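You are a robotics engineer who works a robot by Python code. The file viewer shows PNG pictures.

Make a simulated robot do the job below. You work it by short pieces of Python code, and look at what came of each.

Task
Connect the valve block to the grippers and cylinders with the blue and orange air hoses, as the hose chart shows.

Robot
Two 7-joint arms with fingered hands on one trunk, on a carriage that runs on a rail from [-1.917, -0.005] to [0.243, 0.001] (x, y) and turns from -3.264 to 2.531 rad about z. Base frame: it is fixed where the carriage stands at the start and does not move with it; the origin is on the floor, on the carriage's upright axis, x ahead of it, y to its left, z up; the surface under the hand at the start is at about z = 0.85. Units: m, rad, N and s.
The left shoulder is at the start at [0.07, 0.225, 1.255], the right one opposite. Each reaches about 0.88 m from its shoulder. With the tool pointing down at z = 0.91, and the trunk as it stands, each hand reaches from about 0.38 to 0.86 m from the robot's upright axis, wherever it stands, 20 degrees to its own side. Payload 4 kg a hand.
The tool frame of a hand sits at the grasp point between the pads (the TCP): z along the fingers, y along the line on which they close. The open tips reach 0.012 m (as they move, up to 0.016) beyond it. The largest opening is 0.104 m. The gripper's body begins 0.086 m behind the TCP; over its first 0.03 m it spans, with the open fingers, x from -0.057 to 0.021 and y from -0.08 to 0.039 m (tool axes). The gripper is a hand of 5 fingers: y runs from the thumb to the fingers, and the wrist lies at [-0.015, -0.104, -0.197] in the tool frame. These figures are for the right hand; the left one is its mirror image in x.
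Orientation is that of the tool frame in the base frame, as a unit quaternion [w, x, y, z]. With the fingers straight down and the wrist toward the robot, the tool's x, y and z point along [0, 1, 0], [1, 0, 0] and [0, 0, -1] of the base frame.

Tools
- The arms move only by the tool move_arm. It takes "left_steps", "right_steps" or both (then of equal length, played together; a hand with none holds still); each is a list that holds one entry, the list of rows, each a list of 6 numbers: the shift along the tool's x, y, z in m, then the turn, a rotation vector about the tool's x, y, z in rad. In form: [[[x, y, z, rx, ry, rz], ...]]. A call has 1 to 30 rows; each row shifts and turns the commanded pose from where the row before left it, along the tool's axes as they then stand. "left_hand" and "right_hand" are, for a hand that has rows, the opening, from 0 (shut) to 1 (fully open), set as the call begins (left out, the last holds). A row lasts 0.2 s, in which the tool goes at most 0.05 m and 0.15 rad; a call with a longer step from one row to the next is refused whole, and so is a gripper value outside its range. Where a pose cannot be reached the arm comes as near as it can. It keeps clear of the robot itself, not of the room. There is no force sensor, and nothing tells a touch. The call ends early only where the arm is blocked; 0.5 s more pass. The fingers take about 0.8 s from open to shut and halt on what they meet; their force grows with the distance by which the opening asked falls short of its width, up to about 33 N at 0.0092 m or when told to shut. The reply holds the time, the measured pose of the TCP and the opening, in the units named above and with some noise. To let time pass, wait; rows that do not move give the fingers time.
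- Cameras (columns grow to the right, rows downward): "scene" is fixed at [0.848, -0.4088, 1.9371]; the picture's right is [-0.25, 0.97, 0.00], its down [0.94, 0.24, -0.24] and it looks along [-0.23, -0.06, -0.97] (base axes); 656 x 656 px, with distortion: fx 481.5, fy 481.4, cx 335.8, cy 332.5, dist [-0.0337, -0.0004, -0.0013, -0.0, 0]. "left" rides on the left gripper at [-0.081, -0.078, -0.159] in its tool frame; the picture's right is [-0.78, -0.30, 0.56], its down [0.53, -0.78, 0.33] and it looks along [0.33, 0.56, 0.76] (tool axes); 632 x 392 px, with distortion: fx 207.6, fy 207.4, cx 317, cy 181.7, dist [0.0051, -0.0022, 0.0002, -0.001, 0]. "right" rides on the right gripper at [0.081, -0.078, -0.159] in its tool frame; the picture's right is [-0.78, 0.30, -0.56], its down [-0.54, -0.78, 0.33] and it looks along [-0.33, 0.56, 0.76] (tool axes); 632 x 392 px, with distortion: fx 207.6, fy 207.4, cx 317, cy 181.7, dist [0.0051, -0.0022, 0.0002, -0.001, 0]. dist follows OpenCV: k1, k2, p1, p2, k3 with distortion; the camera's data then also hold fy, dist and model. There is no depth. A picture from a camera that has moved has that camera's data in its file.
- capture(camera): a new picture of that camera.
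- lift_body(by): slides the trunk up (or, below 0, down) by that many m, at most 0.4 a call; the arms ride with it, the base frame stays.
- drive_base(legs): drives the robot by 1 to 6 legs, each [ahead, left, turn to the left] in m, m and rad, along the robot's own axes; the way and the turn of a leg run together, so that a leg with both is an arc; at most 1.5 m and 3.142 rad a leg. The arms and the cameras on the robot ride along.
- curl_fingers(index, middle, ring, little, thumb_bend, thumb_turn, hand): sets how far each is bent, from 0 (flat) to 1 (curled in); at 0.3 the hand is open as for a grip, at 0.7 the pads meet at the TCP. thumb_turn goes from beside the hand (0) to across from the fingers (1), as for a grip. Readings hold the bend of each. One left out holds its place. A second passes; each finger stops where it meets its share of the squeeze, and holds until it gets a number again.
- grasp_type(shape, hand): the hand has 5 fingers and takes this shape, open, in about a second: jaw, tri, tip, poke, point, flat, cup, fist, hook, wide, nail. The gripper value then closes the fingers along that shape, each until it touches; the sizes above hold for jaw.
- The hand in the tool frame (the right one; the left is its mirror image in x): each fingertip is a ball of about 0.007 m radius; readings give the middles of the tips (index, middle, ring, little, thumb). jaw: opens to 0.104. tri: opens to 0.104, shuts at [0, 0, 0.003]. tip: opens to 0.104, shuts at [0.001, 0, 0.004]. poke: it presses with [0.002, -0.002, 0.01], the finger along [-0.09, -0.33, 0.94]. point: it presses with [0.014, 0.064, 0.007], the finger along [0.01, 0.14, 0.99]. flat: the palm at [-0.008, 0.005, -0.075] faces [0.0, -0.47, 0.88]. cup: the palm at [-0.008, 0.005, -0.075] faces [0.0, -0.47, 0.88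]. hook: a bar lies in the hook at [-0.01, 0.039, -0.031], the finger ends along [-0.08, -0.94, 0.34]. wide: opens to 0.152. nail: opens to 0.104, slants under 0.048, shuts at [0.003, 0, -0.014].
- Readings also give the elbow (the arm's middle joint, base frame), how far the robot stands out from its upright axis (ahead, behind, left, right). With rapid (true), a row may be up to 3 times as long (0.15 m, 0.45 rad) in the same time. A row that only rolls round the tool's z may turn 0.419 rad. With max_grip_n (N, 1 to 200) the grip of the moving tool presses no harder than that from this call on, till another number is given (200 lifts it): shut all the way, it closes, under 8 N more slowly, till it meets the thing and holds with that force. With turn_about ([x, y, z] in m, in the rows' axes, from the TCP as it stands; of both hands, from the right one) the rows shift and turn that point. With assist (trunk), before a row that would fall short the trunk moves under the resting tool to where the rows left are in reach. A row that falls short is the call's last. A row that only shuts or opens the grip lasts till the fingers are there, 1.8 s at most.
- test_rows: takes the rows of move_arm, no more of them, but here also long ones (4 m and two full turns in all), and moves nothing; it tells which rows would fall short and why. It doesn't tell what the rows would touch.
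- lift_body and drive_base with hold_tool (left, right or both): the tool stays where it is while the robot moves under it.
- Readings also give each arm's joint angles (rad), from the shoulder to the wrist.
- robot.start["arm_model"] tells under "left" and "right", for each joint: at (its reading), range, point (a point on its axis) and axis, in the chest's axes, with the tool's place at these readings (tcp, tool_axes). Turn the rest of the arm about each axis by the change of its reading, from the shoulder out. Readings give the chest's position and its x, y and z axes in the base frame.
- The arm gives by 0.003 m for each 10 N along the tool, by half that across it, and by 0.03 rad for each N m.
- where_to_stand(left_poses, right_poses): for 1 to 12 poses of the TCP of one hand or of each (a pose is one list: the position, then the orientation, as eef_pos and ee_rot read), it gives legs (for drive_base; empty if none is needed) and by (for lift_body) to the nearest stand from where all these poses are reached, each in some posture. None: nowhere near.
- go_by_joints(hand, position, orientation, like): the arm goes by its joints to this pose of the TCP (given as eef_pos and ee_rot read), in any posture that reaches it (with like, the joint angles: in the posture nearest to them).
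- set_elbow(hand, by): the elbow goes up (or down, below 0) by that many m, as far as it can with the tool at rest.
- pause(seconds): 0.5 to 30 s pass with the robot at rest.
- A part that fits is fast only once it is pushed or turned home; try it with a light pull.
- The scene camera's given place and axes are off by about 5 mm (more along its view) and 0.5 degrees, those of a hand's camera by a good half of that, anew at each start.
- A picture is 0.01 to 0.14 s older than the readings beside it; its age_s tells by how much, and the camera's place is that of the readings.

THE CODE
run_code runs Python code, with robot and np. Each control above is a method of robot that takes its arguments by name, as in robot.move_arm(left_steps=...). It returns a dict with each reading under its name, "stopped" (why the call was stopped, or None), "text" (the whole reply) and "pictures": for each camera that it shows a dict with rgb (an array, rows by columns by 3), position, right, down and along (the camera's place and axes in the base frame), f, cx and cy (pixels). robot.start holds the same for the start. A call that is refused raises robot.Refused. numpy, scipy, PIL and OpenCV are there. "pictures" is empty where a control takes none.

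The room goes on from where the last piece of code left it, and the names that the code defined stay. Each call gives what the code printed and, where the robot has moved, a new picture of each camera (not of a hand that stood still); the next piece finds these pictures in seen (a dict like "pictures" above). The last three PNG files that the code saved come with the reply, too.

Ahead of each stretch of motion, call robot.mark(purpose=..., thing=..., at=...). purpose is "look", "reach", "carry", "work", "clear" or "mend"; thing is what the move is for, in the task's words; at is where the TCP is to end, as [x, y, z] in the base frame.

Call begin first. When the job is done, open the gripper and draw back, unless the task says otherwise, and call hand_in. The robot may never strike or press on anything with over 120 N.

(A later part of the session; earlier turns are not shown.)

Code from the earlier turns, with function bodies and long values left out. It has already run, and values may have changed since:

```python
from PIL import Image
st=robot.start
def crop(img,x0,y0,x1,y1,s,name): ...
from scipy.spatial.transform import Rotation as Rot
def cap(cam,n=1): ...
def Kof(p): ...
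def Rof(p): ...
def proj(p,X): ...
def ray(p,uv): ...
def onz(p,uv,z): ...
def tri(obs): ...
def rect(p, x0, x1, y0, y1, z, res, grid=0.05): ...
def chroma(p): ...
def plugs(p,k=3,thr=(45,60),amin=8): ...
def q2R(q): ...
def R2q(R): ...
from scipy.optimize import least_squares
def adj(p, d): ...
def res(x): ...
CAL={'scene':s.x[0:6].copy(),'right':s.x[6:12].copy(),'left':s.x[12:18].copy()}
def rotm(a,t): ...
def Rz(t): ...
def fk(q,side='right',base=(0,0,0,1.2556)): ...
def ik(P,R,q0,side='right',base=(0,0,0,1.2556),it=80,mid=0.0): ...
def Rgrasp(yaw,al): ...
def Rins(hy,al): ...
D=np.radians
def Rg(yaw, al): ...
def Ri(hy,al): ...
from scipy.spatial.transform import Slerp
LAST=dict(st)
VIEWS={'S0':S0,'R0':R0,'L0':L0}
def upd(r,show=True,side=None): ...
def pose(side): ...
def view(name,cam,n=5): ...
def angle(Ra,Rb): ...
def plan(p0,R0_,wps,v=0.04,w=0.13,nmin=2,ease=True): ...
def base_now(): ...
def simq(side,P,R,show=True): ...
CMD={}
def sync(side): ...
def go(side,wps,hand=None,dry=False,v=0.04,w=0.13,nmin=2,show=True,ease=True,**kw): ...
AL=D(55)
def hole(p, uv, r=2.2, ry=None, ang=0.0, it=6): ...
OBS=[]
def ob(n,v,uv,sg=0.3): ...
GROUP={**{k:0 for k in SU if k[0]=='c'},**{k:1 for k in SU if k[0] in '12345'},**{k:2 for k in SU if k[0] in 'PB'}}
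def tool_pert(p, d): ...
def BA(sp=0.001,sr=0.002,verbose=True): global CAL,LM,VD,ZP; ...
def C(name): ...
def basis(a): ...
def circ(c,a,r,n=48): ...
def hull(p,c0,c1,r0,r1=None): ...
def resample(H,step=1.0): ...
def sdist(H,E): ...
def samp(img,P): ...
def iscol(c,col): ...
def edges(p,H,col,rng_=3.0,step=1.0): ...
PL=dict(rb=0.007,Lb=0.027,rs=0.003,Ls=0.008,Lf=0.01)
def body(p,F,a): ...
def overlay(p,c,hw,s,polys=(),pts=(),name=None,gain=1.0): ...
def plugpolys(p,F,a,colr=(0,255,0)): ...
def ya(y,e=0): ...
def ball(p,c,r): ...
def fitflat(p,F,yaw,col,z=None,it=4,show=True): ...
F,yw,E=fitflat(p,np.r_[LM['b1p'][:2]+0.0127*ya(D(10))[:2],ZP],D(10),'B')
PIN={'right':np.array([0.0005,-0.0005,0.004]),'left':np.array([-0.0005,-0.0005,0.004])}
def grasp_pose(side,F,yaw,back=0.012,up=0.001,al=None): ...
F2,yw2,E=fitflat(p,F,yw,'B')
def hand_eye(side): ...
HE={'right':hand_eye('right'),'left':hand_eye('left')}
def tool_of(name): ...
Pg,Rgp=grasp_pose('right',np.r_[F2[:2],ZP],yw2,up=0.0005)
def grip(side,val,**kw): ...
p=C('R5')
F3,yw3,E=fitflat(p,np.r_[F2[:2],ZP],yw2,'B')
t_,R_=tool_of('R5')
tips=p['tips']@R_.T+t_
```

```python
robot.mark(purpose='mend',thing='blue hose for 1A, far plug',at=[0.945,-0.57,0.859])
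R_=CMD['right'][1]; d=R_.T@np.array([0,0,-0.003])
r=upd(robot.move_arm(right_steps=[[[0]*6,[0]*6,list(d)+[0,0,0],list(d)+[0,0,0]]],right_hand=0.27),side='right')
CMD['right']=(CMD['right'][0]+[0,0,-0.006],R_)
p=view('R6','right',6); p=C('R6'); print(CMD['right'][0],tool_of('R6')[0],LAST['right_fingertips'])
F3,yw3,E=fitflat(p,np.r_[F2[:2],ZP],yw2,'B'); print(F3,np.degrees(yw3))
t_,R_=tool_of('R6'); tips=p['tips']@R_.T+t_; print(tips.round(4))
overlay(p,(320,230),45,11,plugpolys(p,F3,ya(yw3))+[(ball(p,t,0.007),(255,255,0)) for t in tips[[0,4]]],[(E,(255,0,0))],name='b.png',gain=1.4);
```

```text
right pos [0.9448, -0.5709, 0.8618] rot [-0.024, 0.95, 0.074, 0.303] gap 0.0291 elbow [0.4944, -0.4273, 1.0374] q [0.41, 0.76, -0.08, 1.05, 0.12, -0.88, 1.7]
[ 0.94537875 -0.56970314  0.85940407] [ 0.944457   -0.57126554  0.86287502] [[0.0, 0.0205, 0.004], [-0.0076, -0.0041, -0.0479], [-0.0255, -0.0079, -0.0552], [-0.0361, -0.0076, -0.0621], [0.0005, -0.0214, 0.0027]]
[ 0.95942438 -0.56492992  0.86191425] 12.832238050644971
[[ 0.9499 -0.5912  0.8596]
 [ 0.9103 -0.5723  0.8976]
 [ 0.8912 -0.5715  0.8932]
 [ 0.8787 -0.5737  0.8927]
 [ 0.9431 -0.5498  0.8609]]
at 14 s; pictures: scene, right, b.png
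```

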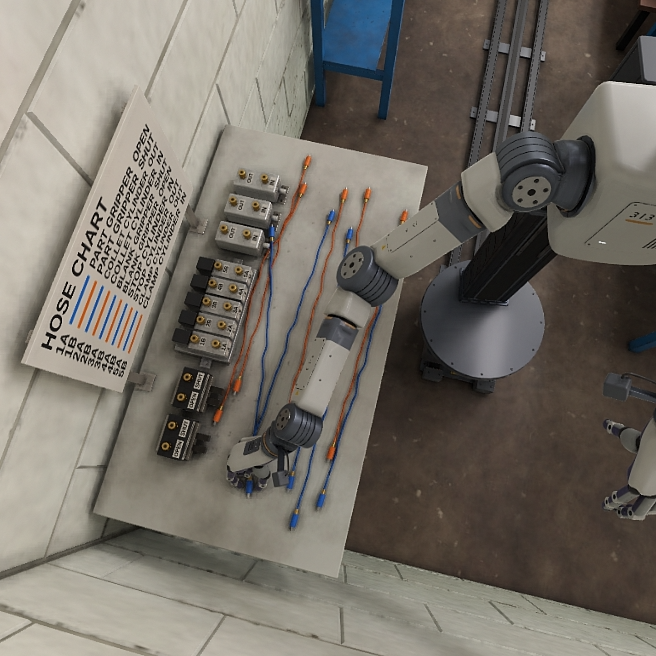

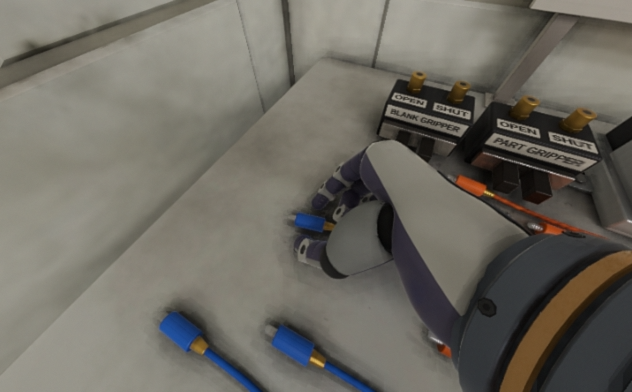

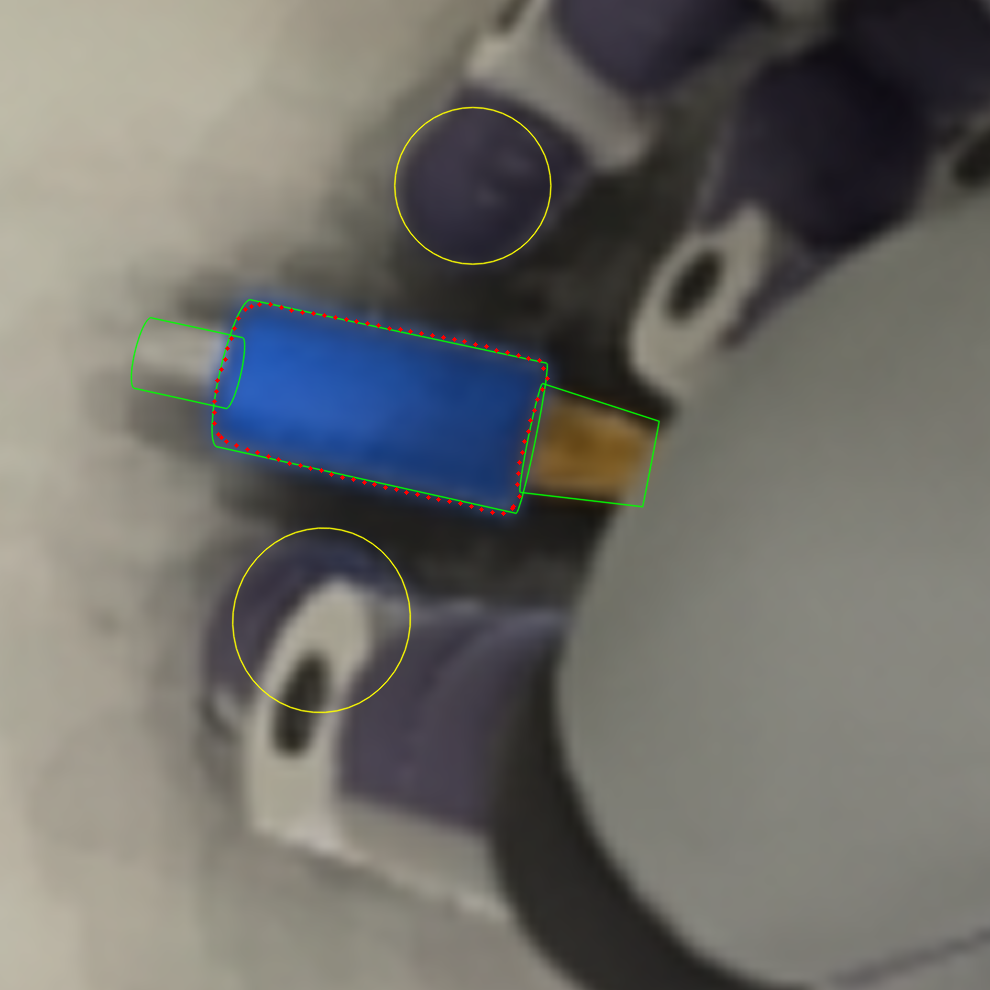

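```python
print('rot err',Rot.from_matrix(tool_of('R6')[1]@CMD['right'][1].T).as_rotvec().round(4))
r=grip('right',0.0,max_grip_n=12)
p=view('R7','right',6); p=C('R7'); print(tool_of('R7')[0],LAST['right_bend'])
F3,yw3,E=fitflat(p,np.r_[F3[:2],ZP],yw3,'B'); print(F3,np.degrees(yw3))
t_,R_=tool_of('R7'); tips=p['tips']@R_.T+t_; print(tips.round(4))
overlay(p,(320,230),45,11,plugpolys(p,F3,ya(yw3))+[(ball(p,t,0.007),(255,255,0)) for t in tips[[0,4]]],[(E,(255,0,0))],name='b.png',gain=1.4);
```

```text
rot err [-0.0003 -0.0054 -0.0008]
t 14.9 gap 0.0046 tips [[0.0018, 0.0112, 0.006], [0.0011, -0.0125, 0.0034]] pos [0.9449, -0.5709, 0.862]
[ 0.94460827 -0.57128367  0.86309875] [0.65, 0.93, 0.95, 0.96, 0.68, 1.0]
[ 0.95963193 -0.56463073  0.86191425] 12.769866624477341
[[ 0.9512 -0.5816  0.8593]
 [ 0.9105 -0.5723  0.8978]
 [ 0.8913 -0.5714  0.8934]
 [ 0.8788 -0.5737  0.8928]
 [ 0.9455 -0.5585  0.8609]]
at 15 s; pictures: scene, right, b.png
```

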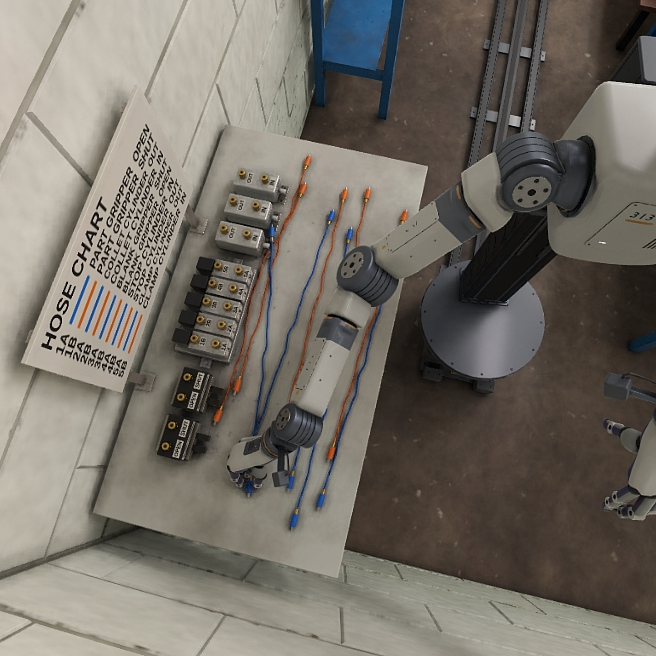

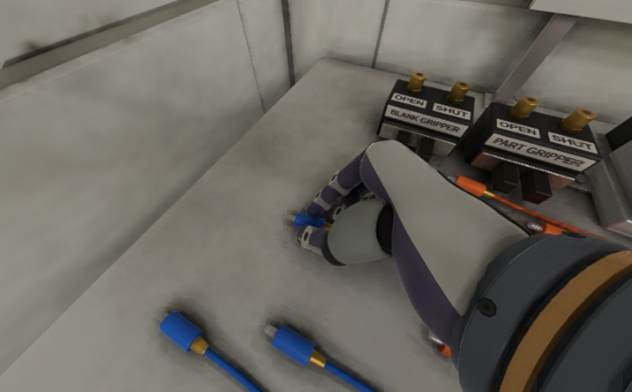

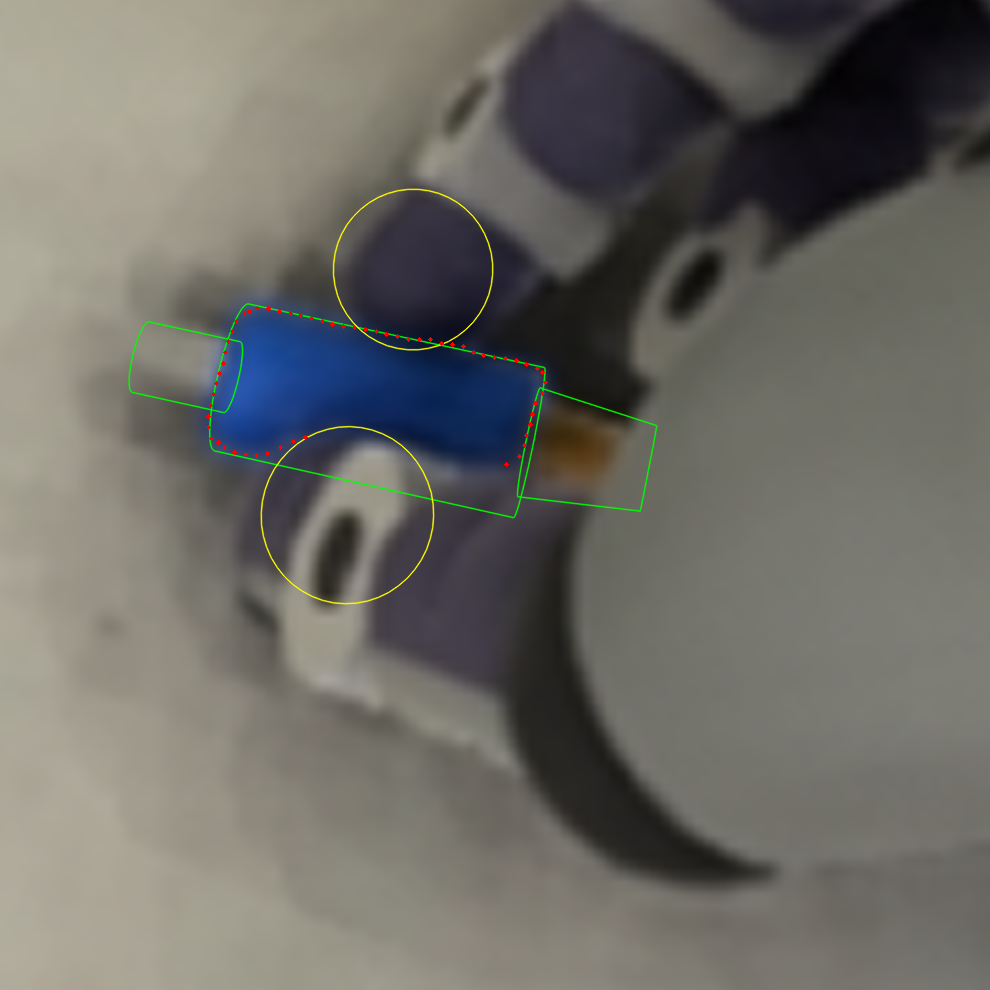

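```python
robot.mark(purpose='carry',thing='blue hose 1A - PART GRIPPER OPEN, gripper end',at=[0.80,-0.75,0.95])
Rins1=Ri(D(-75),AL); Rg0=CMD['right'][1]
def sl(Ra,Rb,t): return Slerp([0,1],Rot.from_matrix([Ra,Rb]))(t).as_matrix()
wp=[([0.945,-0.571,0.885],Rg0),([0.94,-0.585,0.98],sl(Rg0,Rins1,0.3))]
go('right',wp,dry=True)
r=go('right',wp,v=0.025)
print(LAST['right_fingertips'])
p=view('R8','right',6); p=C('R8')
overlay(p,(320,230),45,11,name='b.png',gain=1.2);
```

```text
7 rows
sim q [ 0.51  0.99 -0.24  1.27  0.25 -1.06  1.16] margin 0.93 err 0.0000 min elbow z 1.040
every row is in reach
right fingertips at the last pose, as now bent (base frame): [[0.949, -0.594, 0.977], [0.917, -0.581, 1.021], [0.9, -0.588, 1.024], [0.889, -0.594, 1.028], [0.936, -0.576, 0.971]]
right t 17.1 pos [ 0.9403 -0.5862  0.9799] err mm [ 0.3 -1.2 -0.1] rot err [0.0009 0.0027 0.0061] gap 0.0059 elbow [0.4915, -0.4762, 1.0984] q [0.52, 1.0, -0.26, 1.26, 0.26, -1.05, 1.16]
[[0.0015, 0.0112, 0.0042], [-0.008, -0.0038, -0.057], [-0.025, -0.0044, -0.0649], [-0.0364, -0.0056, -0.07], [0.0008, -0.011, 0.003]]
at 18 s; pictures: scene, right, b.png
```

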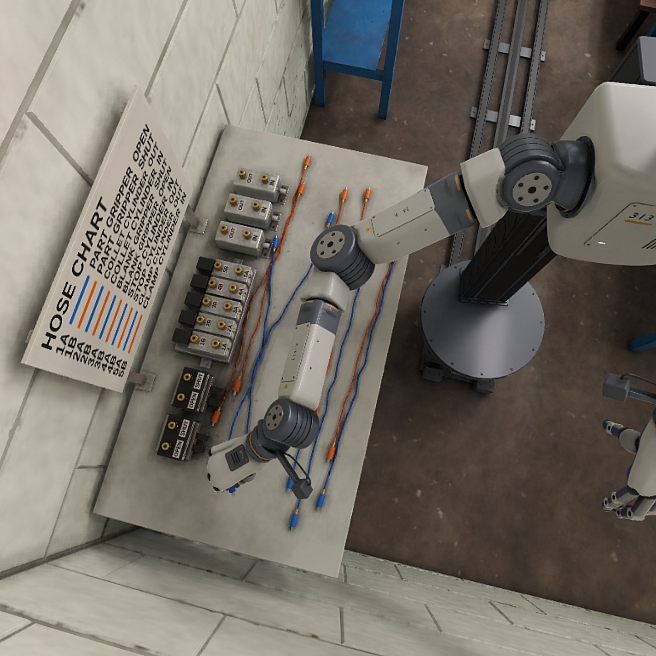

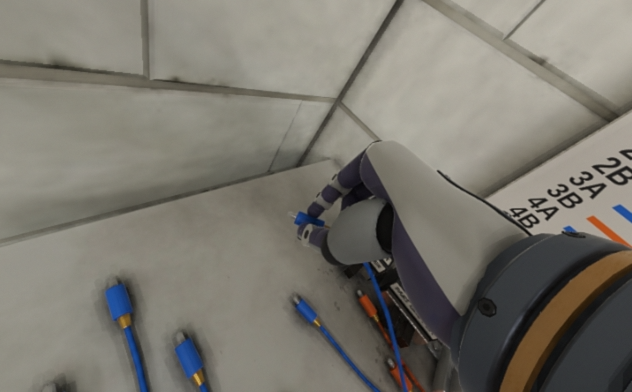

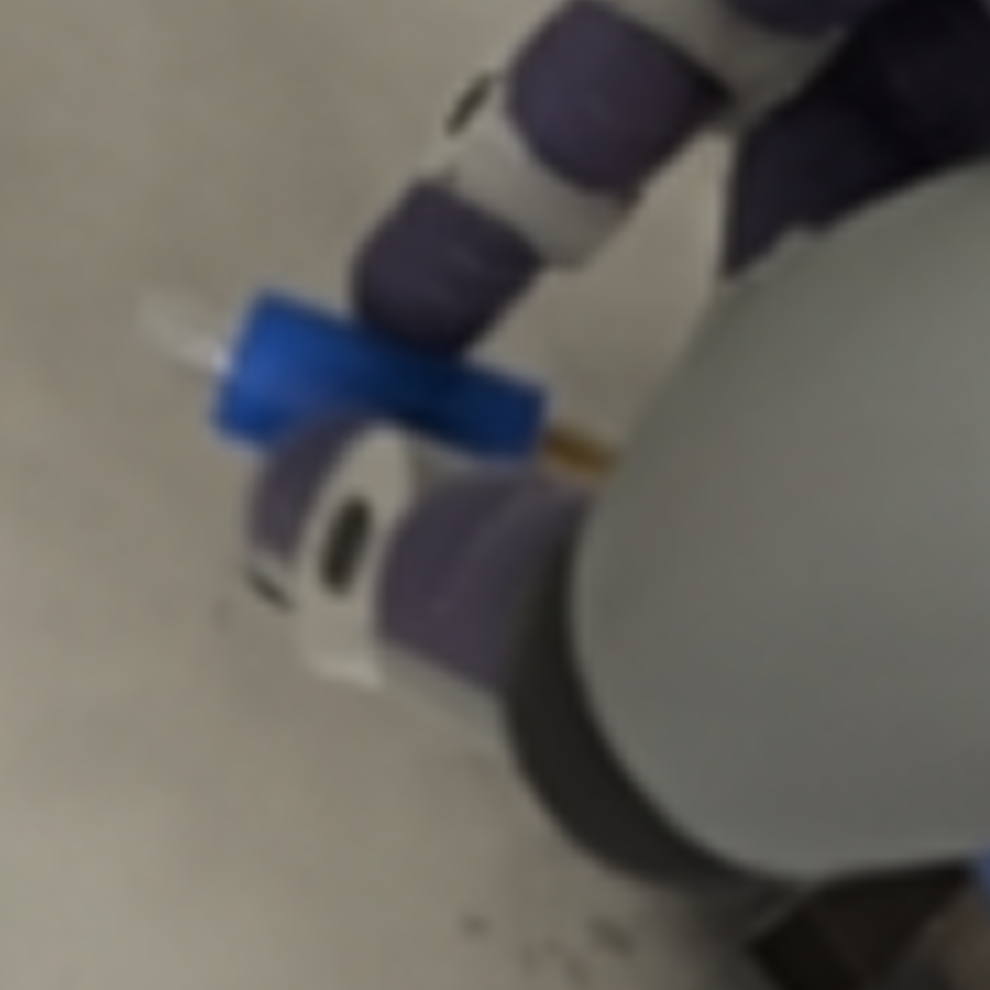

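```python
wp=[([0.90,-0.62,1.09],Rins1)]
go('right',wp,dry=True)
r=go('right',wp,v=0.025)
print(LAST['right_fingertips'])
p=view('R9','right',6); p=C('R9')
overlay(p,(320,230),45,11,name='b.png',gain=1.2);
crop(p['rgb'],0,0,632,392,2,'a.png')
```

```text
13 rows
sim q [ 0.63  1.4  -0.6   1.51  0.53 -0.87 -0.09] margin 0.95 err 0.0000 min elbow z 1.105
every row is in reach
right fingertips at the last pose, as now bent (base frame): [[0.912, -0.621, 1.085], [0.887, -0.581, 1.128], [0.886, -0.585, 1.146], [0.886, -0.588, 1.159], [0.89, -0.625, 1.085]]
right t 20.9 pos [ 0.9012 -0.6203  1.0887] err mm [ 1.2 -0.3 -1.3] rot err [-0.0047  0.0024  0.0021] gap 0.0 elbow [0.4459, -0.5326, 1.2063] q [0.6, 1.39, -0.56, 1.5, 0.53, -0.87, -0.11]
[[0.0022, 0.0039, 0.0042], [-0.0085, -0.0027, -0.0567], [-0.0257, -0.0057, -0.0646], [-0.0354, -0.007, -0.0681], [-0.0012, -0.0046, 0.0031]]
at 21 s; pictures: scene, right, b.png, a.png
```

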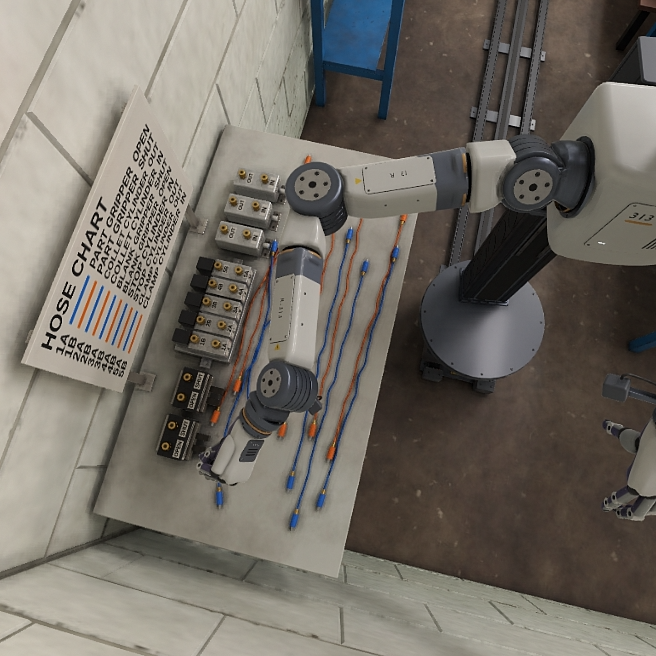

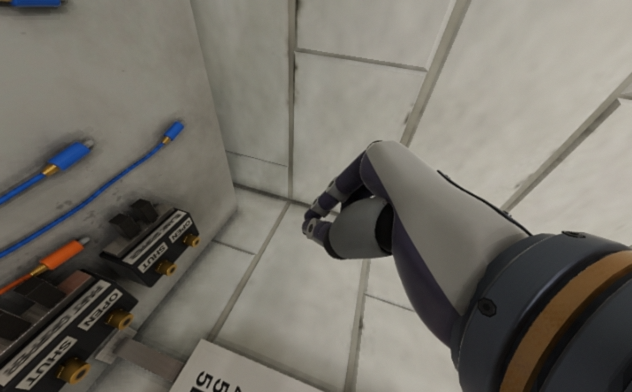

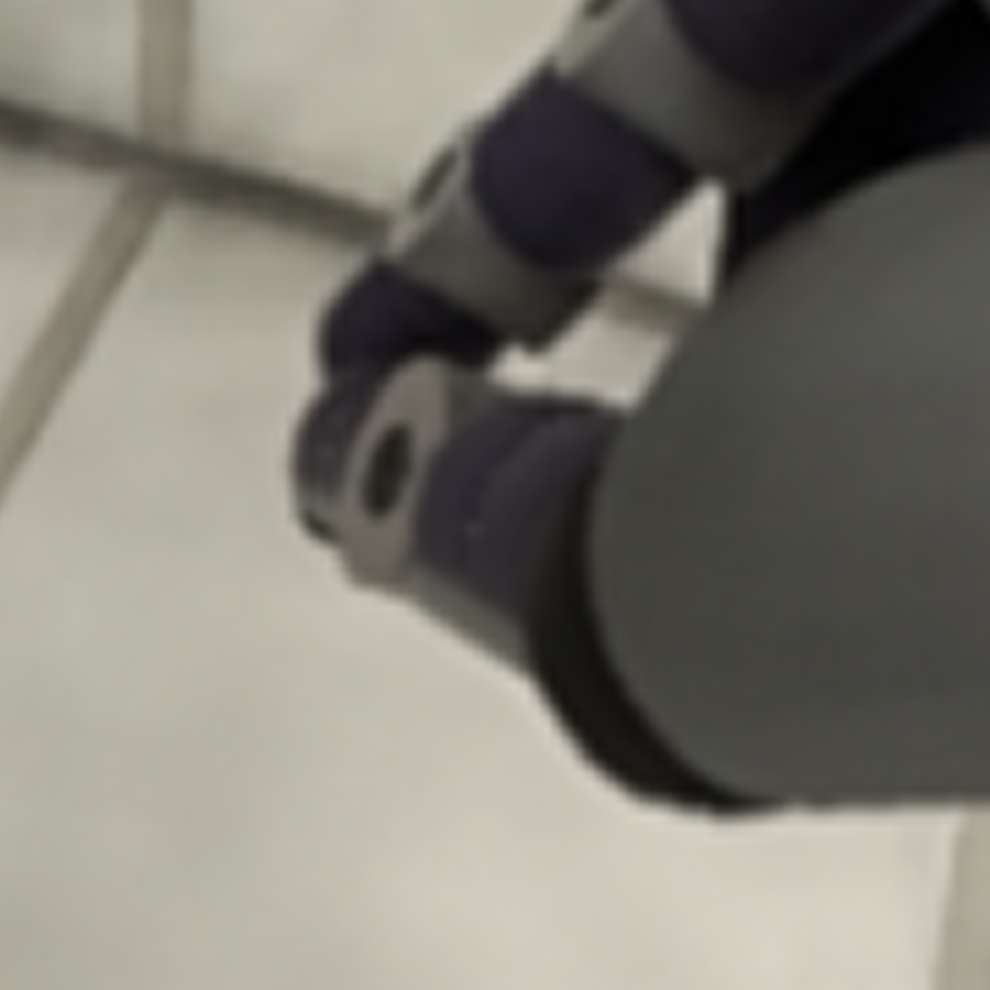

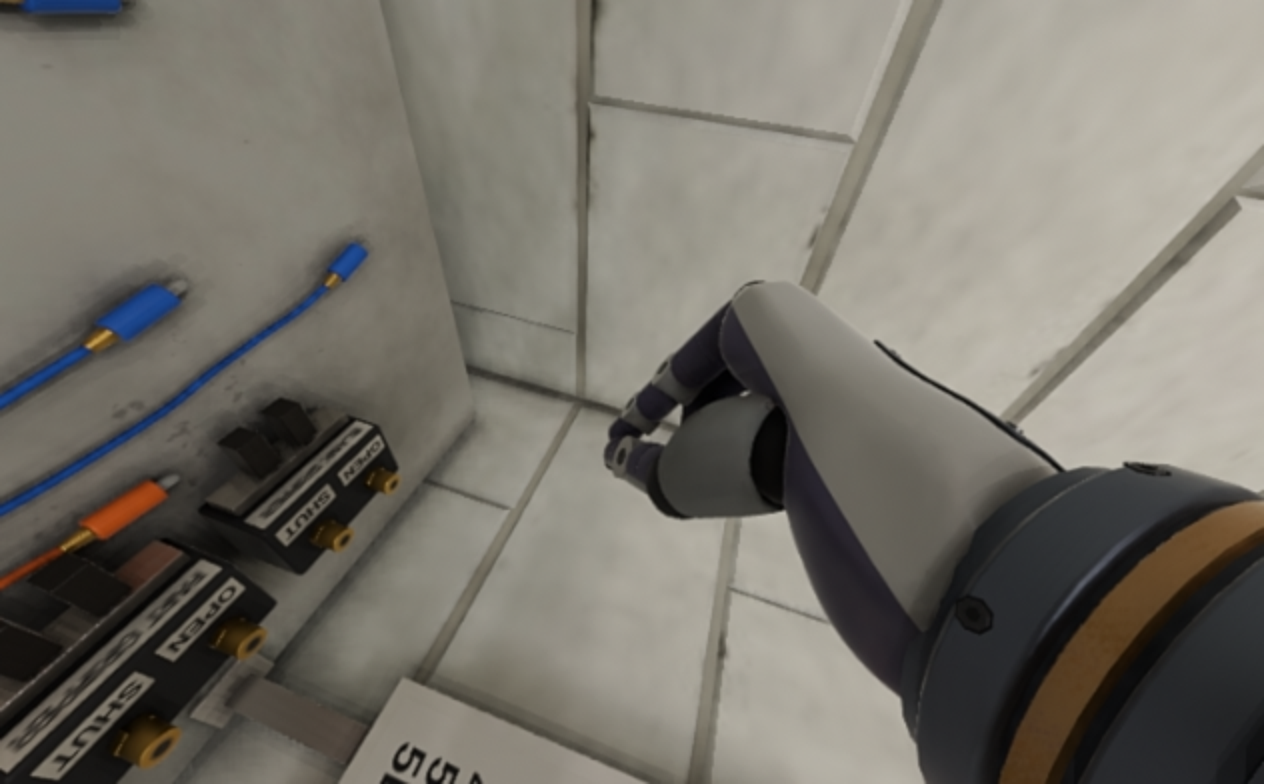

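```python
p=view('S1','scene',15)
R9=VIEWS['R9']
for k,uv,r_ in (('BO',(390/2-.5,484/2-.5),2.5),('BS',(342/2-.5,540/2-.5),3),('PO',(252/2-.5,643/2-.5),4),('PS',(162/2-.5,748/2-.5),5)):
    u=hole(R9,uv,r_,r_*0.6,-0.8); print(k,proj(C('R9'),LM[k]).round(2),u.round(2)); ob(k,'R9',u,0.25)
R8=VIEWS['R8']
for n,y0 in (('b3p',0.012),('b4p',-0.037)):
    Fq,yq,E=fitflat(C('R8'),LM[n]+0.0127*ya(y0),y0,'B',z=ZP); cq=Fq-PL['Lb']/2*ya(yq); print(n,cq.round(4),LM[n].round(4)); ob(n,'R8',proj(C('R8'),cq),0.3)
import inspect
PRI=dict(along=0.005)
def BA(sp=0.0006,sr=0.0012,verbose=True,zprior=None):
    global LM,CAL,VD,ZP
    names=sorted({o[0] for o in OBS}); vs=sorted({o[1] for o in OBS if VIEWS[o[1]]['cam']!='scene'}); cn=['scene','right','left']
    X0=[]
    for n in names:
        o=[o for o in OBS if o[0]==n][0]; X0.append(LM[n] if n in LM else onz(adj(VIEWS[o[1]],CAL[VIEWS[o[1]]['cam']]),o[2],0.92 if n in GROUP else 0.859))
    byv={v:[o for o in OBS if o[1]==v] for v in {o[1] for o in OBS}}
    pre={v:([names.index(o[0]) for o in os_],np.array([o[2] for o in os_]),np.array([o[3] for o in os_])[:,None]) for v,os_ in byv.items()}
    nv=len(vs); i0=22+6*nv
    def cam(x,v):
        p=VIEWS[v]; i=cn.index(p['cam']); p=adj(p,x[6*i:6*i+6])
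        return tool_pert(p,x[22+6*vs.index(v):28+6*vs.index(v)]) if v in vs else p
    def res(x):
        X=x[i0:].reshape(-1,3); r=[]
        for v,(ix,U,sg) in pre.items(): r.append(((proj(cam(x,v),X[ix])-U)/sg).ravel())
        h=[0.0025,0.0025,PRI['along']]
        r+=[x[0:3]/0.007,x[3:6]/[0.005,0.005,0.01],x[6:9]/0.004,x[9:12]/h,x[12:15]/0.004,x[15:18]/h]
        d=x[22:i0].reshape(-1,6); r+=[(d[:,:3]/sr).ravel(),(d[:,3:]/sp).ravel()]
        r.append([(X[i,2]-x[19+GROUP[n]])/0.0001 if n in GROUP else ((X[i,2]-x[18])/0.0005 if n[0] in 'ob' and n!='b5m' else 0) for i,n in enumerate(names)])
        if zprior: r.append([(x[18]-zprior[0])/zprior[1]])
        return np.concatenate(r)
    s=least_squares(res,np.r_[CAL['scene'],CAL['right'],CAL['left'],ZP,0.92,0.92,0.92,np.ravel([VD.get(v,np.zeros(6)) for v in vs]),np.ravel(X0)],x_scale=1e-3,loss='soft_l1',f_scale=2,max_nfev=25)
    x=s.x; CAL={c:x[6*i:6*i+6].copy() for i,c in enumerate(cn)}; LM=dict(zip(names,x[i0:].reshape(-1,3))); VD.update({v:x[22+6*i:28+6*i] for i,v in enumerate(vs)}); ZP=x[18]
    if verbose:
        sd=np.sqrt(np.diag(np.linalg.inv(s.jac.T@s.jac)))
        print('cost',s.cost,'n',len(OBS)*2); print('cal',(x[:18].reshape(3,6)*1e3).round(1)); print('sd',(sd[:18].reshape(3,6)*1e3).round(1)); print('z',x[18:22].round(4),sd[18:22].round(4))
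        for v in vs: print(v,(VD[v]*1e3).round(1),'rms',np.sqrt(np.mean([(proj(cam(x,v),LM[o[0]])-o[2])**2 for o in byv[v]])).round(2))
BA()
Image.fromarray(rect(C('S1'),0.13,0.55,-0.73,-0.60,0.858,0.0003,0.02)).save('a.png')
crop(p['rgb'],170,380,300,520,8,'b.png')
```

```text
BO [200.76 240.97] [196.44 241.89]
BS [176.96 268.51] [171.92 269.72]
PO [132.46 319.69] [126.23 321.58]
PS [ 87.79 371.48] [ 80.42 373.83]
b3p [ 0.9156 -0.4812  0.8619] [ 0.9178 -0.4836  0.8619]
b4p [ 0.988  -0.4543  0.8619] [ 0.9905 -0.4566  0.8618]
cost 20.153930298642862 n 188
cal [[ -9.5  -3.5 -10.9   5.8  -5.6   3.7]
 [  3.    1.1  -4.4   0.5   0.3   6.5]
 [ -0.1  -7.5  -2.3   2.5   0.3  -1.6]]
sd [[3.  3.4 1.7 3.7 3.5 1.4]
 [1.4 1.5 1.8 0.9 0.7 1.3]
 [2.6 3.8 2.7 2.3 1.8 2.8]]
z [0.8582 0.9164 0.9202 0.9182] [0.0016 0.0017 0.0017 0.0012]
L0 [-0.2  0.2 -0.2 -0.  -0.1 -0.1] rms 0.13
L1 [-0.   0.  -0.1 -0.  -0.  -0. ] rms 0.11
R0 [ 0.  -0.2 -0.  -0.2  0.   0.2] rms 0.11
R1 [ 0.1  0.4  0.2 -0.1 -0.2 -0.7] rms 0.1
R2 [ 0.2 -0.1 -0.  -0.5  0.1  0.2] rms 0.07
R3 [0.2 0.1 0.3 0.  0.8 0.1] rms 0.05
R8 [-0.3 -0.4 -0.4  1.1 -1.   0.1] rms 0.08
R9 [ 0.1 -0.1 -0.1  0.   0.3  0.1] rms 0.05
at 21 s; pictures: a.png, b.png
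```

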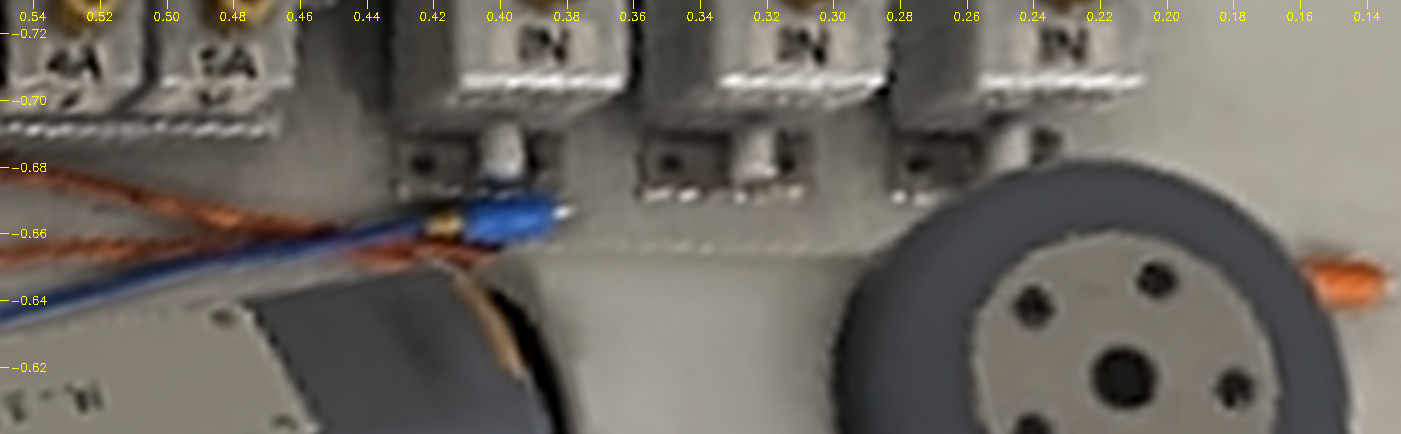

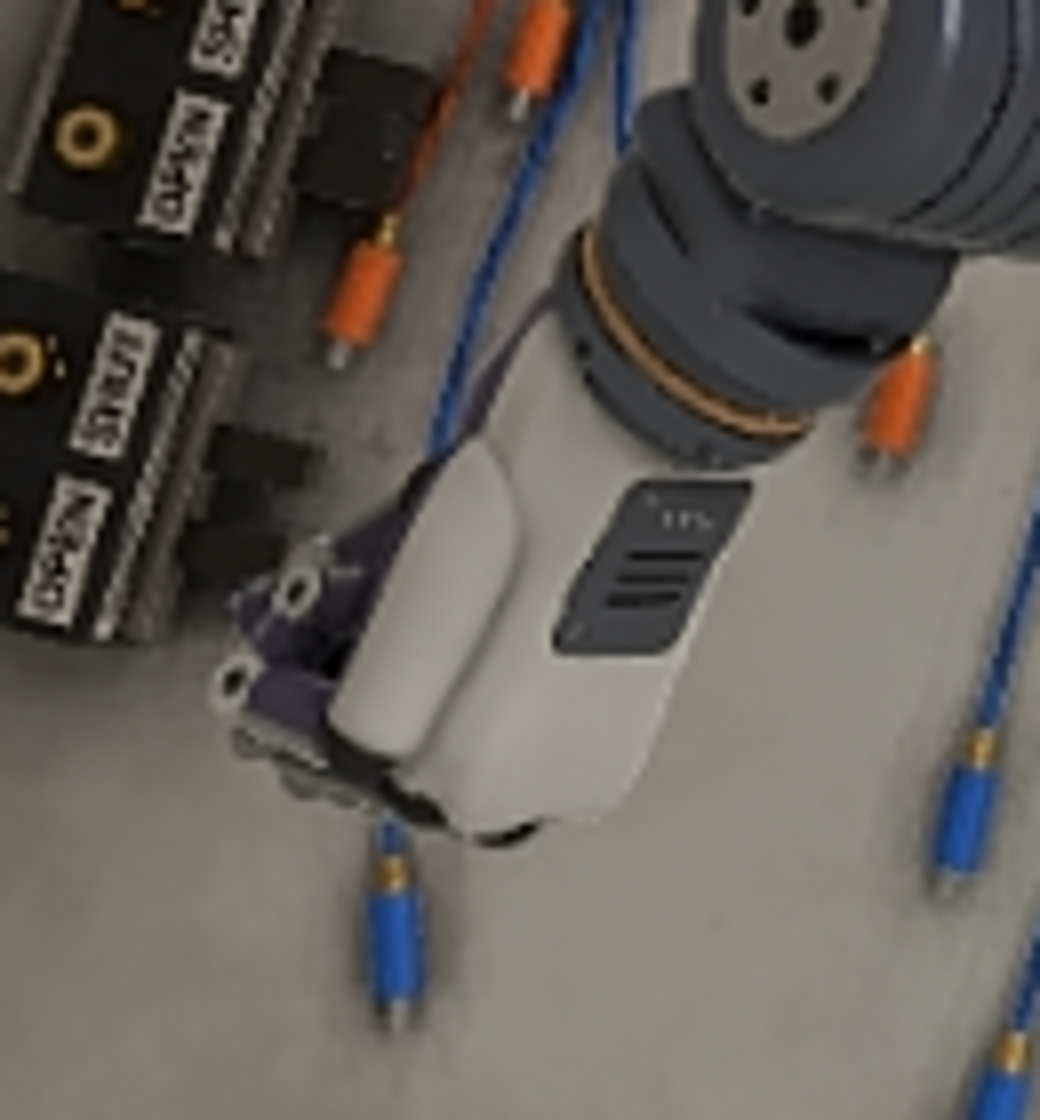

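```python
PL.update(rb=0.0063,Lb=0.0255)
HE={'right':hand_eye('right'),'left':hand_eye('left')}
for v in ('R3','R6','R7'):
    F_,y_,E=fitflat(C(v),np.array([0.959,-0.566,ZP]),D(10),'B'); t_,R_=tool_of(v)
    print(v,'plug centre in tool',(R_.T@(F_-0.01275*ya(y_)-t_)*1e3).round(1),'tips',(VIEWS[v]['tips'][[0,4]]*1e3).round(1).tolist())
c0=onz(C('S1'),(170+395/8-.5,380+940/8-.5),ZP)
Fa,ya_,E=fitflat(C('S1'),c0+0.0127*ya(D(13)),D(13),'B'); print(Fa,np.degrees(ya_))
Fb,yb,E=fitflat(C('R9'),Fa,ya_,'B'); print(Fb,np.degrees(yb))
robot.mark(purpose='mend',thing='blue hose for 1A, far plug (slipped out)',at=(Fa-0.0127*ya(ya_)).round(3).tolist())
r=upd(robot.grasp_type(shape='nail',hand='right'),side='right'); print(LAST['right_fingertips'])
AL=D(70); F=Fa; yw=ya_
PIN['right']=np.array([0.002,0,-0.005])
Pg,Rgp=grasp_pose('right',F,yw,back=0.0127)
sync('right')
wp=[(Pg+[-0.02,0.005,0.10],sl(CMD['right'][1],Rgp,0.85)),(Pg+[0,0,0.03],Rgp)]
go('right',wp,dry=True)
r=go('right',wp,hand=0.24)
print(LAST['right_fingertips'],LAST['right_bend'])
p=view('R10','right',6); p=C('R10')
F2,yw2,E=fitflat(p,F,yw,'B'); print(F2,np.degrees(yw2))
t_,R_=tool_of('R10'); tips=p['tips']@R_.T+t_; print(tips.round(4))
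overlay(p,(325,225),45,11,plugpolys(p,F2,ya(yw2))+[(ball(p,t,0.007),(255,255,0)) for t in tips[[0,4]]],[(E,(255,0,0))],name='b.png',gain=1.4);
```

```text
R3 plug centre in tool [-3.8  1.3 10.5] tips [[-1.1, 23.1, 3.2], [-0.5, -24.4, 3.2]]
R6 plug centre in tool [ 0.1 -0.8  5.4] tips [[0.0, 20.5, 4.0], [0.5, -21.4, 2.7]]
R7 plug centre in tool [ 0.1 -1.2  5.7] tips [[1.8, 11.2, 6.0], [1.1, -12.5, 3.4]]
[ 0.99751633 -0.62141279  0.85821037] 19.41119424035163
[ 0.99666537 -0.62130927  0.85821037] 18.6673798566379
right pos [0.901, -0.6204, 1.0886] rot [0.366, 0.539, 0.704, -0.283] gap 0.0951 elbow [0.4459, -0.5326, 1.2063] q [0.6, 1.39, -0.56, 1.5, 0.53, -0.87, -0.11]
[[0.0007, 0.0521, 0.0043], [-0.008, -0.0026, -0.0489], [-0.0252, -0.0073, -0.0577], [-0.0362, -0.0079, -0.0633], [0.0002, -0.0552, 0.003]]
16 rows
sim q [ 1.07  0.71 -0.31  0.21  0.31 -0.69  1.02] margin 0.17 err 0.0006 min elbow z 1.117
every row is in reach
right fingertips at the last pose, as now bent (base frame): [[1.006, -0.68, 0.882], [0.962, -0.63, 0.925], [0.943, -0.633, 0.929], [0.931, -0.636, 0.93], [0.966, -0.569, 0.883]]
right t 26.0 pos [ 0.9859 -0.6251  0.886 ] err mm [0.5 0.6 2.2] rot err [ 0.0053 -0.001   0.003 ] gap 0.025 elbow [0.6064, -0.3969, 1.1417] q [1.05, 0.72, -0.32, 0.25, 0.33, -0.71, 1.02]
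[[0.0016, 0.0203, -0.0138], [-0.0086, -0.0033, -0.0469], [-0.025, -0.0073, -0.0547], [-0.0366, -0.0088, -0.0619], [0.0019, -0.0216, -0.0145]] [0.71, 0.93, 0.95, 0.96, 0.5, 1.0]
[ 0.99817402 -0.62084829  0.85821037] 18.649747797967784
[[ 0.9892 -0.6456  0.8984]
 [ 0.9616 -0.6305  0.9261]
 [ 0.9433 -0.6328  0.9278]
 [ 0.9302 -0.6359  0.9306]
 [ 0.9753 -0.6061  0.8994]]
at 26 s; pictures: scene, right, b.png
```

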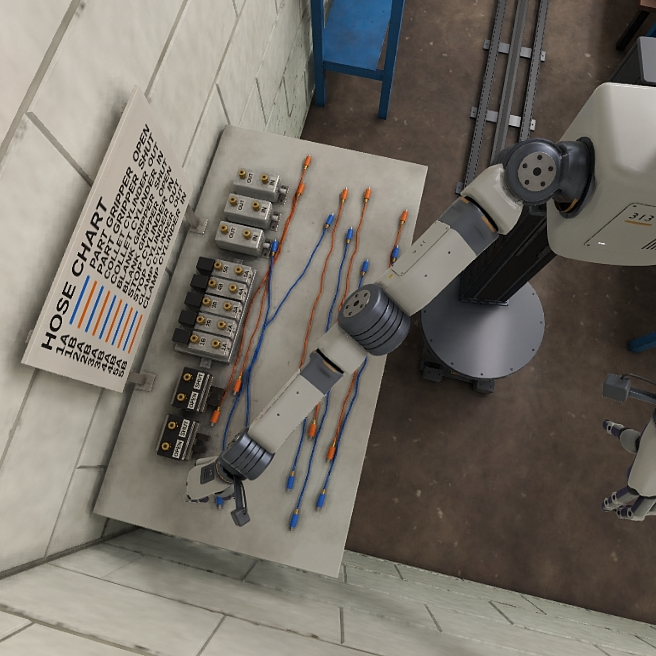

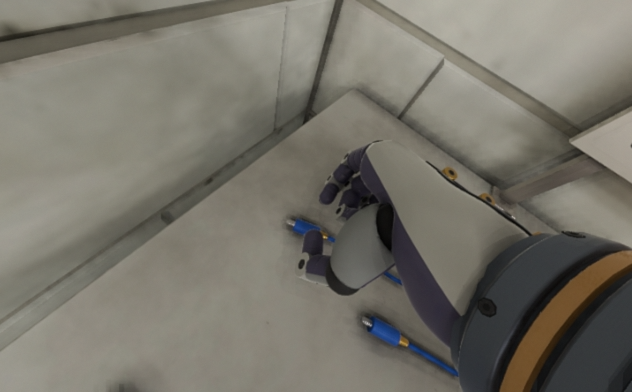

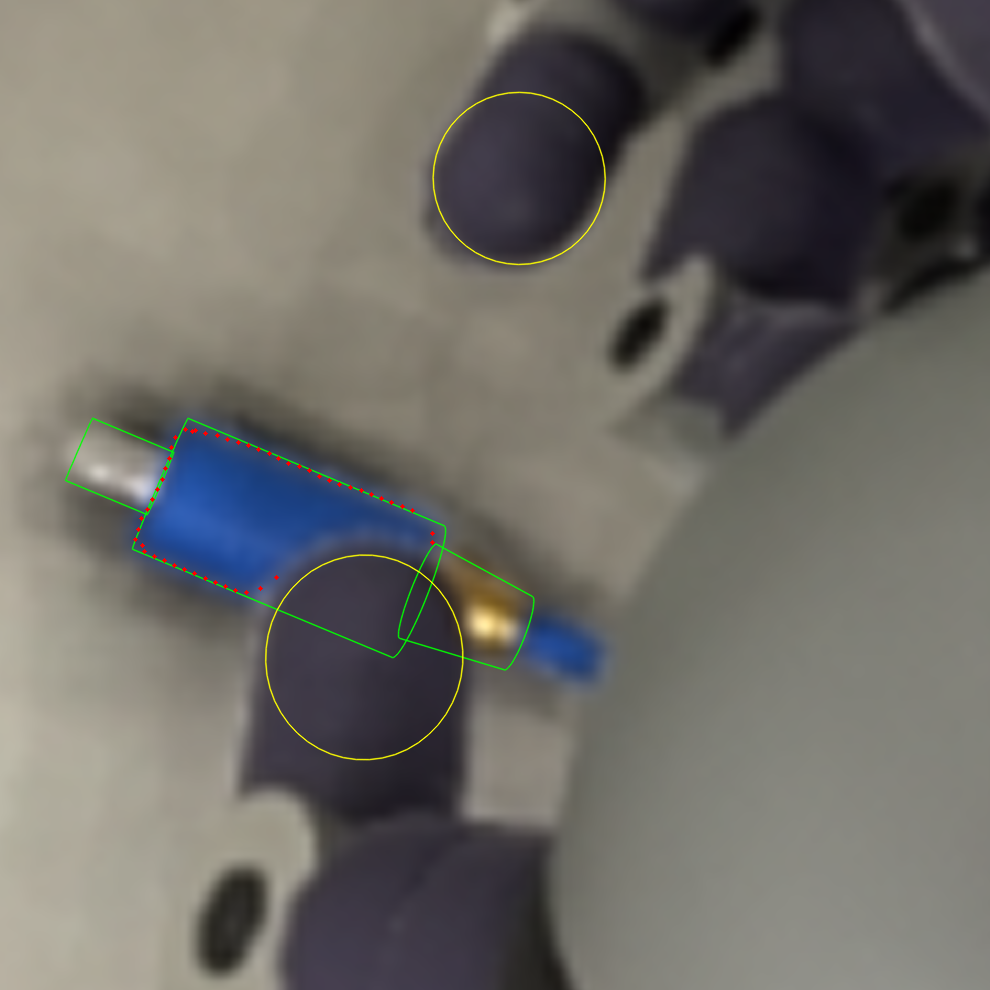

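```python
r=upd(robot.lift_body(by=-0.07,hold_tool='right'),side='right')
PIN['right']=np.array([0.002,-0.0005,-0.014])
p=view('R11','right',3); CMD['right']=tool_of('R11')
F2,yw2,E=fitflat(C('R11'),F2,yw2,'B'); print(F2,np.degrees(yw2))
Pg,Rgp=grasp_pose('right',F2,yw2,back=0.0135,up=-0.0015); print(Pg)
r=go('right',[(Pg+[0,0,0.010],Rgp),(Pg,Rgp)],v=0.012)
def look(name,side,F=None,yw=None,col='B',n=5,png='b.png',gain=1.4):
    view(name,side,n); p=C(name); t_,R_=tool_of(name); tips=p['tips']@R_.T+t_
    print('tool',t_.round(4),'vs cmd mm',((t_-CMD[side][0])*1e3).round(1),'rot',Rot.from_matrix(R_@CMD[side][1].T).as_rotvec().round(4),'tips',tips[[0,4]].round(4).tolist())
    polys=[(ball(p,t,0.007),(255,255,0)) for t in tips[[0,4]]]; pts=[]
    if F is not None:
        F,yw,E=fitflat(p,F,yw,col); polys+=plugpolys(p,F,ya(yw)); pts=[(E,(255,0,0))]
        print('F',F.round(4),'yaw',np.degrees(yw).round(1),'centre in tool',(R_.T@(F-PL['Lb']/2*ya(yw)-t_)*1e3).round(1))
    overlay(p,(325 if side=='right' else 309,225),45,11,polys,pts,name=png,gain=gain)
    return F,yw
F3,yw3=look('R12','right',F2,yw2)
```

```text
right pos [0.9855, -0.6248, 0.8864] rot [-0.032, 0.97, 0.167, 0.172] gap 0.025 elbow [0.5827, -0.4236, 1.0681] q [0.97, 0.81, -0.28, 0.57, 0.34, -0.96, 1.06]
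[ 0.99725324 -0.62062844  0.85821037] 18.576961685773256
[ 0.98737326 -0.62447648  0.84287063]
right t 29.8 pos [ 0.9873 -0.624   0.8437] err mm [-0.1  0.5  0.8] rot err [ 0.0008 -0.0031 -0.002 ] gap 0.0249 elbow [0.5946, -0.4055, 1.0685] q [1.0, 0.75, -0.29, 0.4, 0.3, -0.82, 1.08]
tool [ 0.9873 -0.6262  0.8445] vs cmd mm [-0.  -1.7  1.6] rot [-0.0006 -0.0037 -0.001 ] tips [[0.9907, -0.6465, 0.858], [0.9788, -0.6089, 0.8593]]
F [ 0.9975 -0.6226  0.8582] yaw 20.0 centre in tool [  2.9   0.1 -13.6]
at 30 s; pictures: scene, right, left, b.png
```

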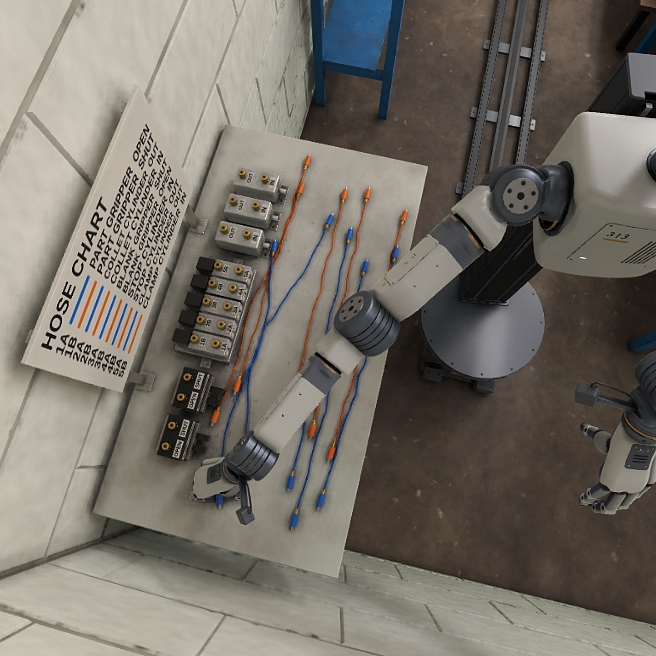

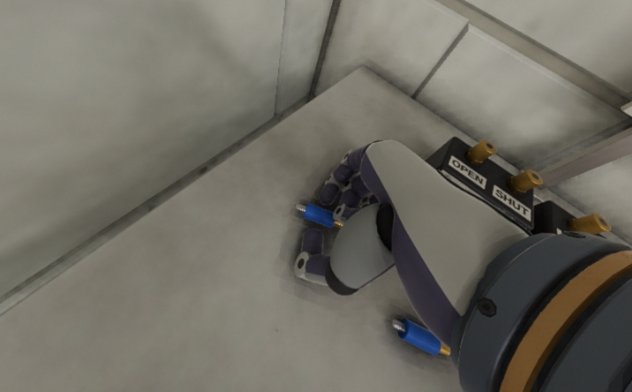

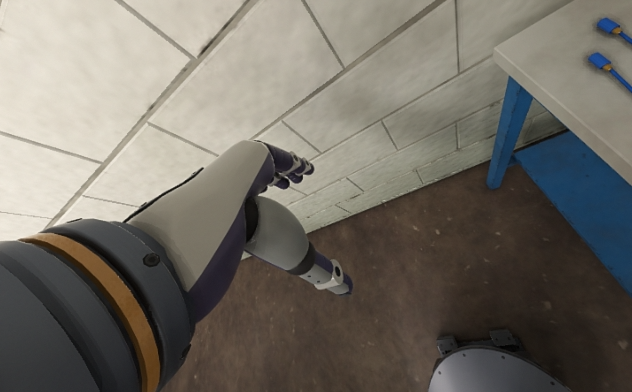

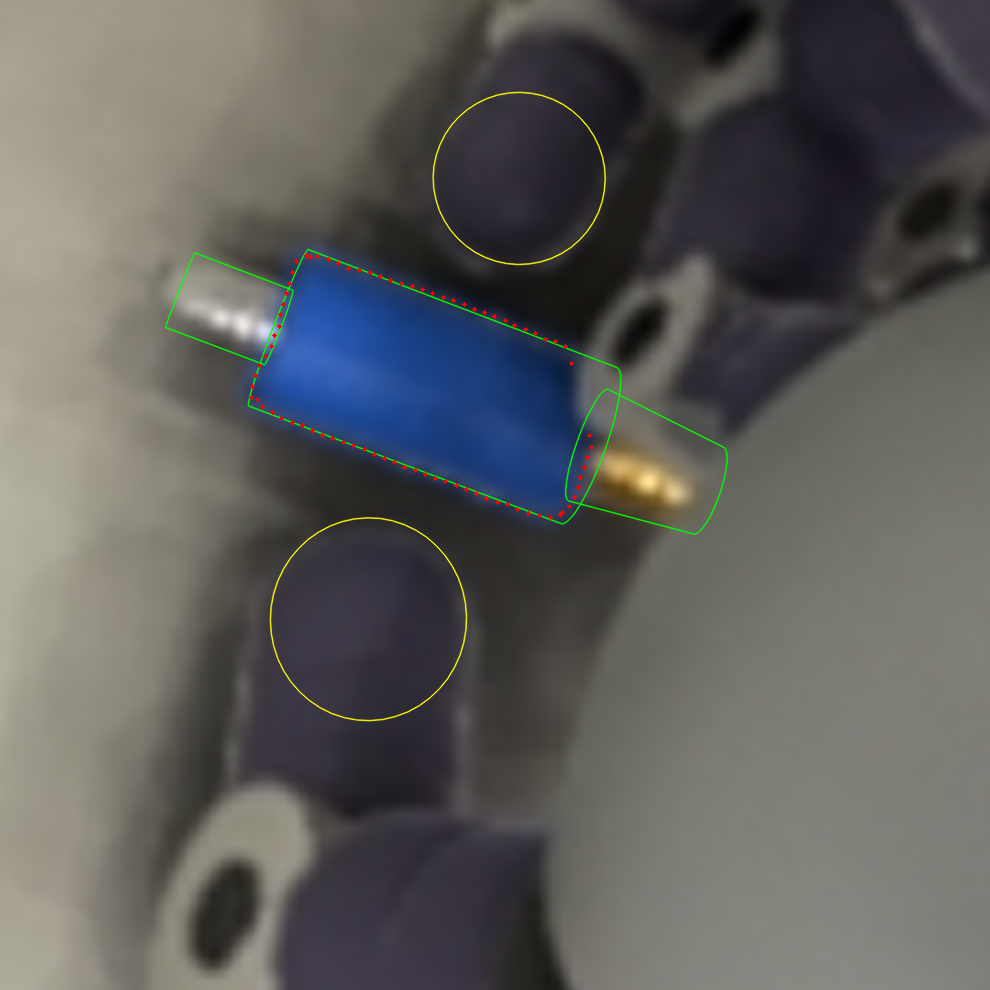

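```python
r=grip('right',0.0,max_grip_n=12); print(LAST['right_fingertips'],LAST['right_bend'])
F3,yw3=look('R13','right',F3,yw3)
```

```text
t 30.6 gap 0.0125 tips [[0.0031, 0.0108, -0.0137], [0.0029, -0.0152, -0.0148]] pos [0.9873, -0.6239, 0.8434]
[[0.0031, 0.0108, -0.0137], [-0.0086, -0.0033, -0.0469], [-0.025, -0.0073, -0.0547], [-0.0366, -0.0088, -0.0619], [0.0029, -0.0152, -0.0148]] [0.74, 0.93, 0.95, 0.96, 0.5, 1.0]
tool [ 0.9873 -0.6261  0.8442] vs cmd mm [-0.1 -1.6  1.3] rot [-0.0011 -0.0035 -0.0006] tips [[0.989, -0.6369, 0.8582], [0.9802, -0.6124, 0.8591]]
F [ 0.9973 -0.62    0.8582] yaw 19.8 centre in tool [  3.6  -2.3 -13.6]
at 31 s; pictures: scene, right, b.png
```

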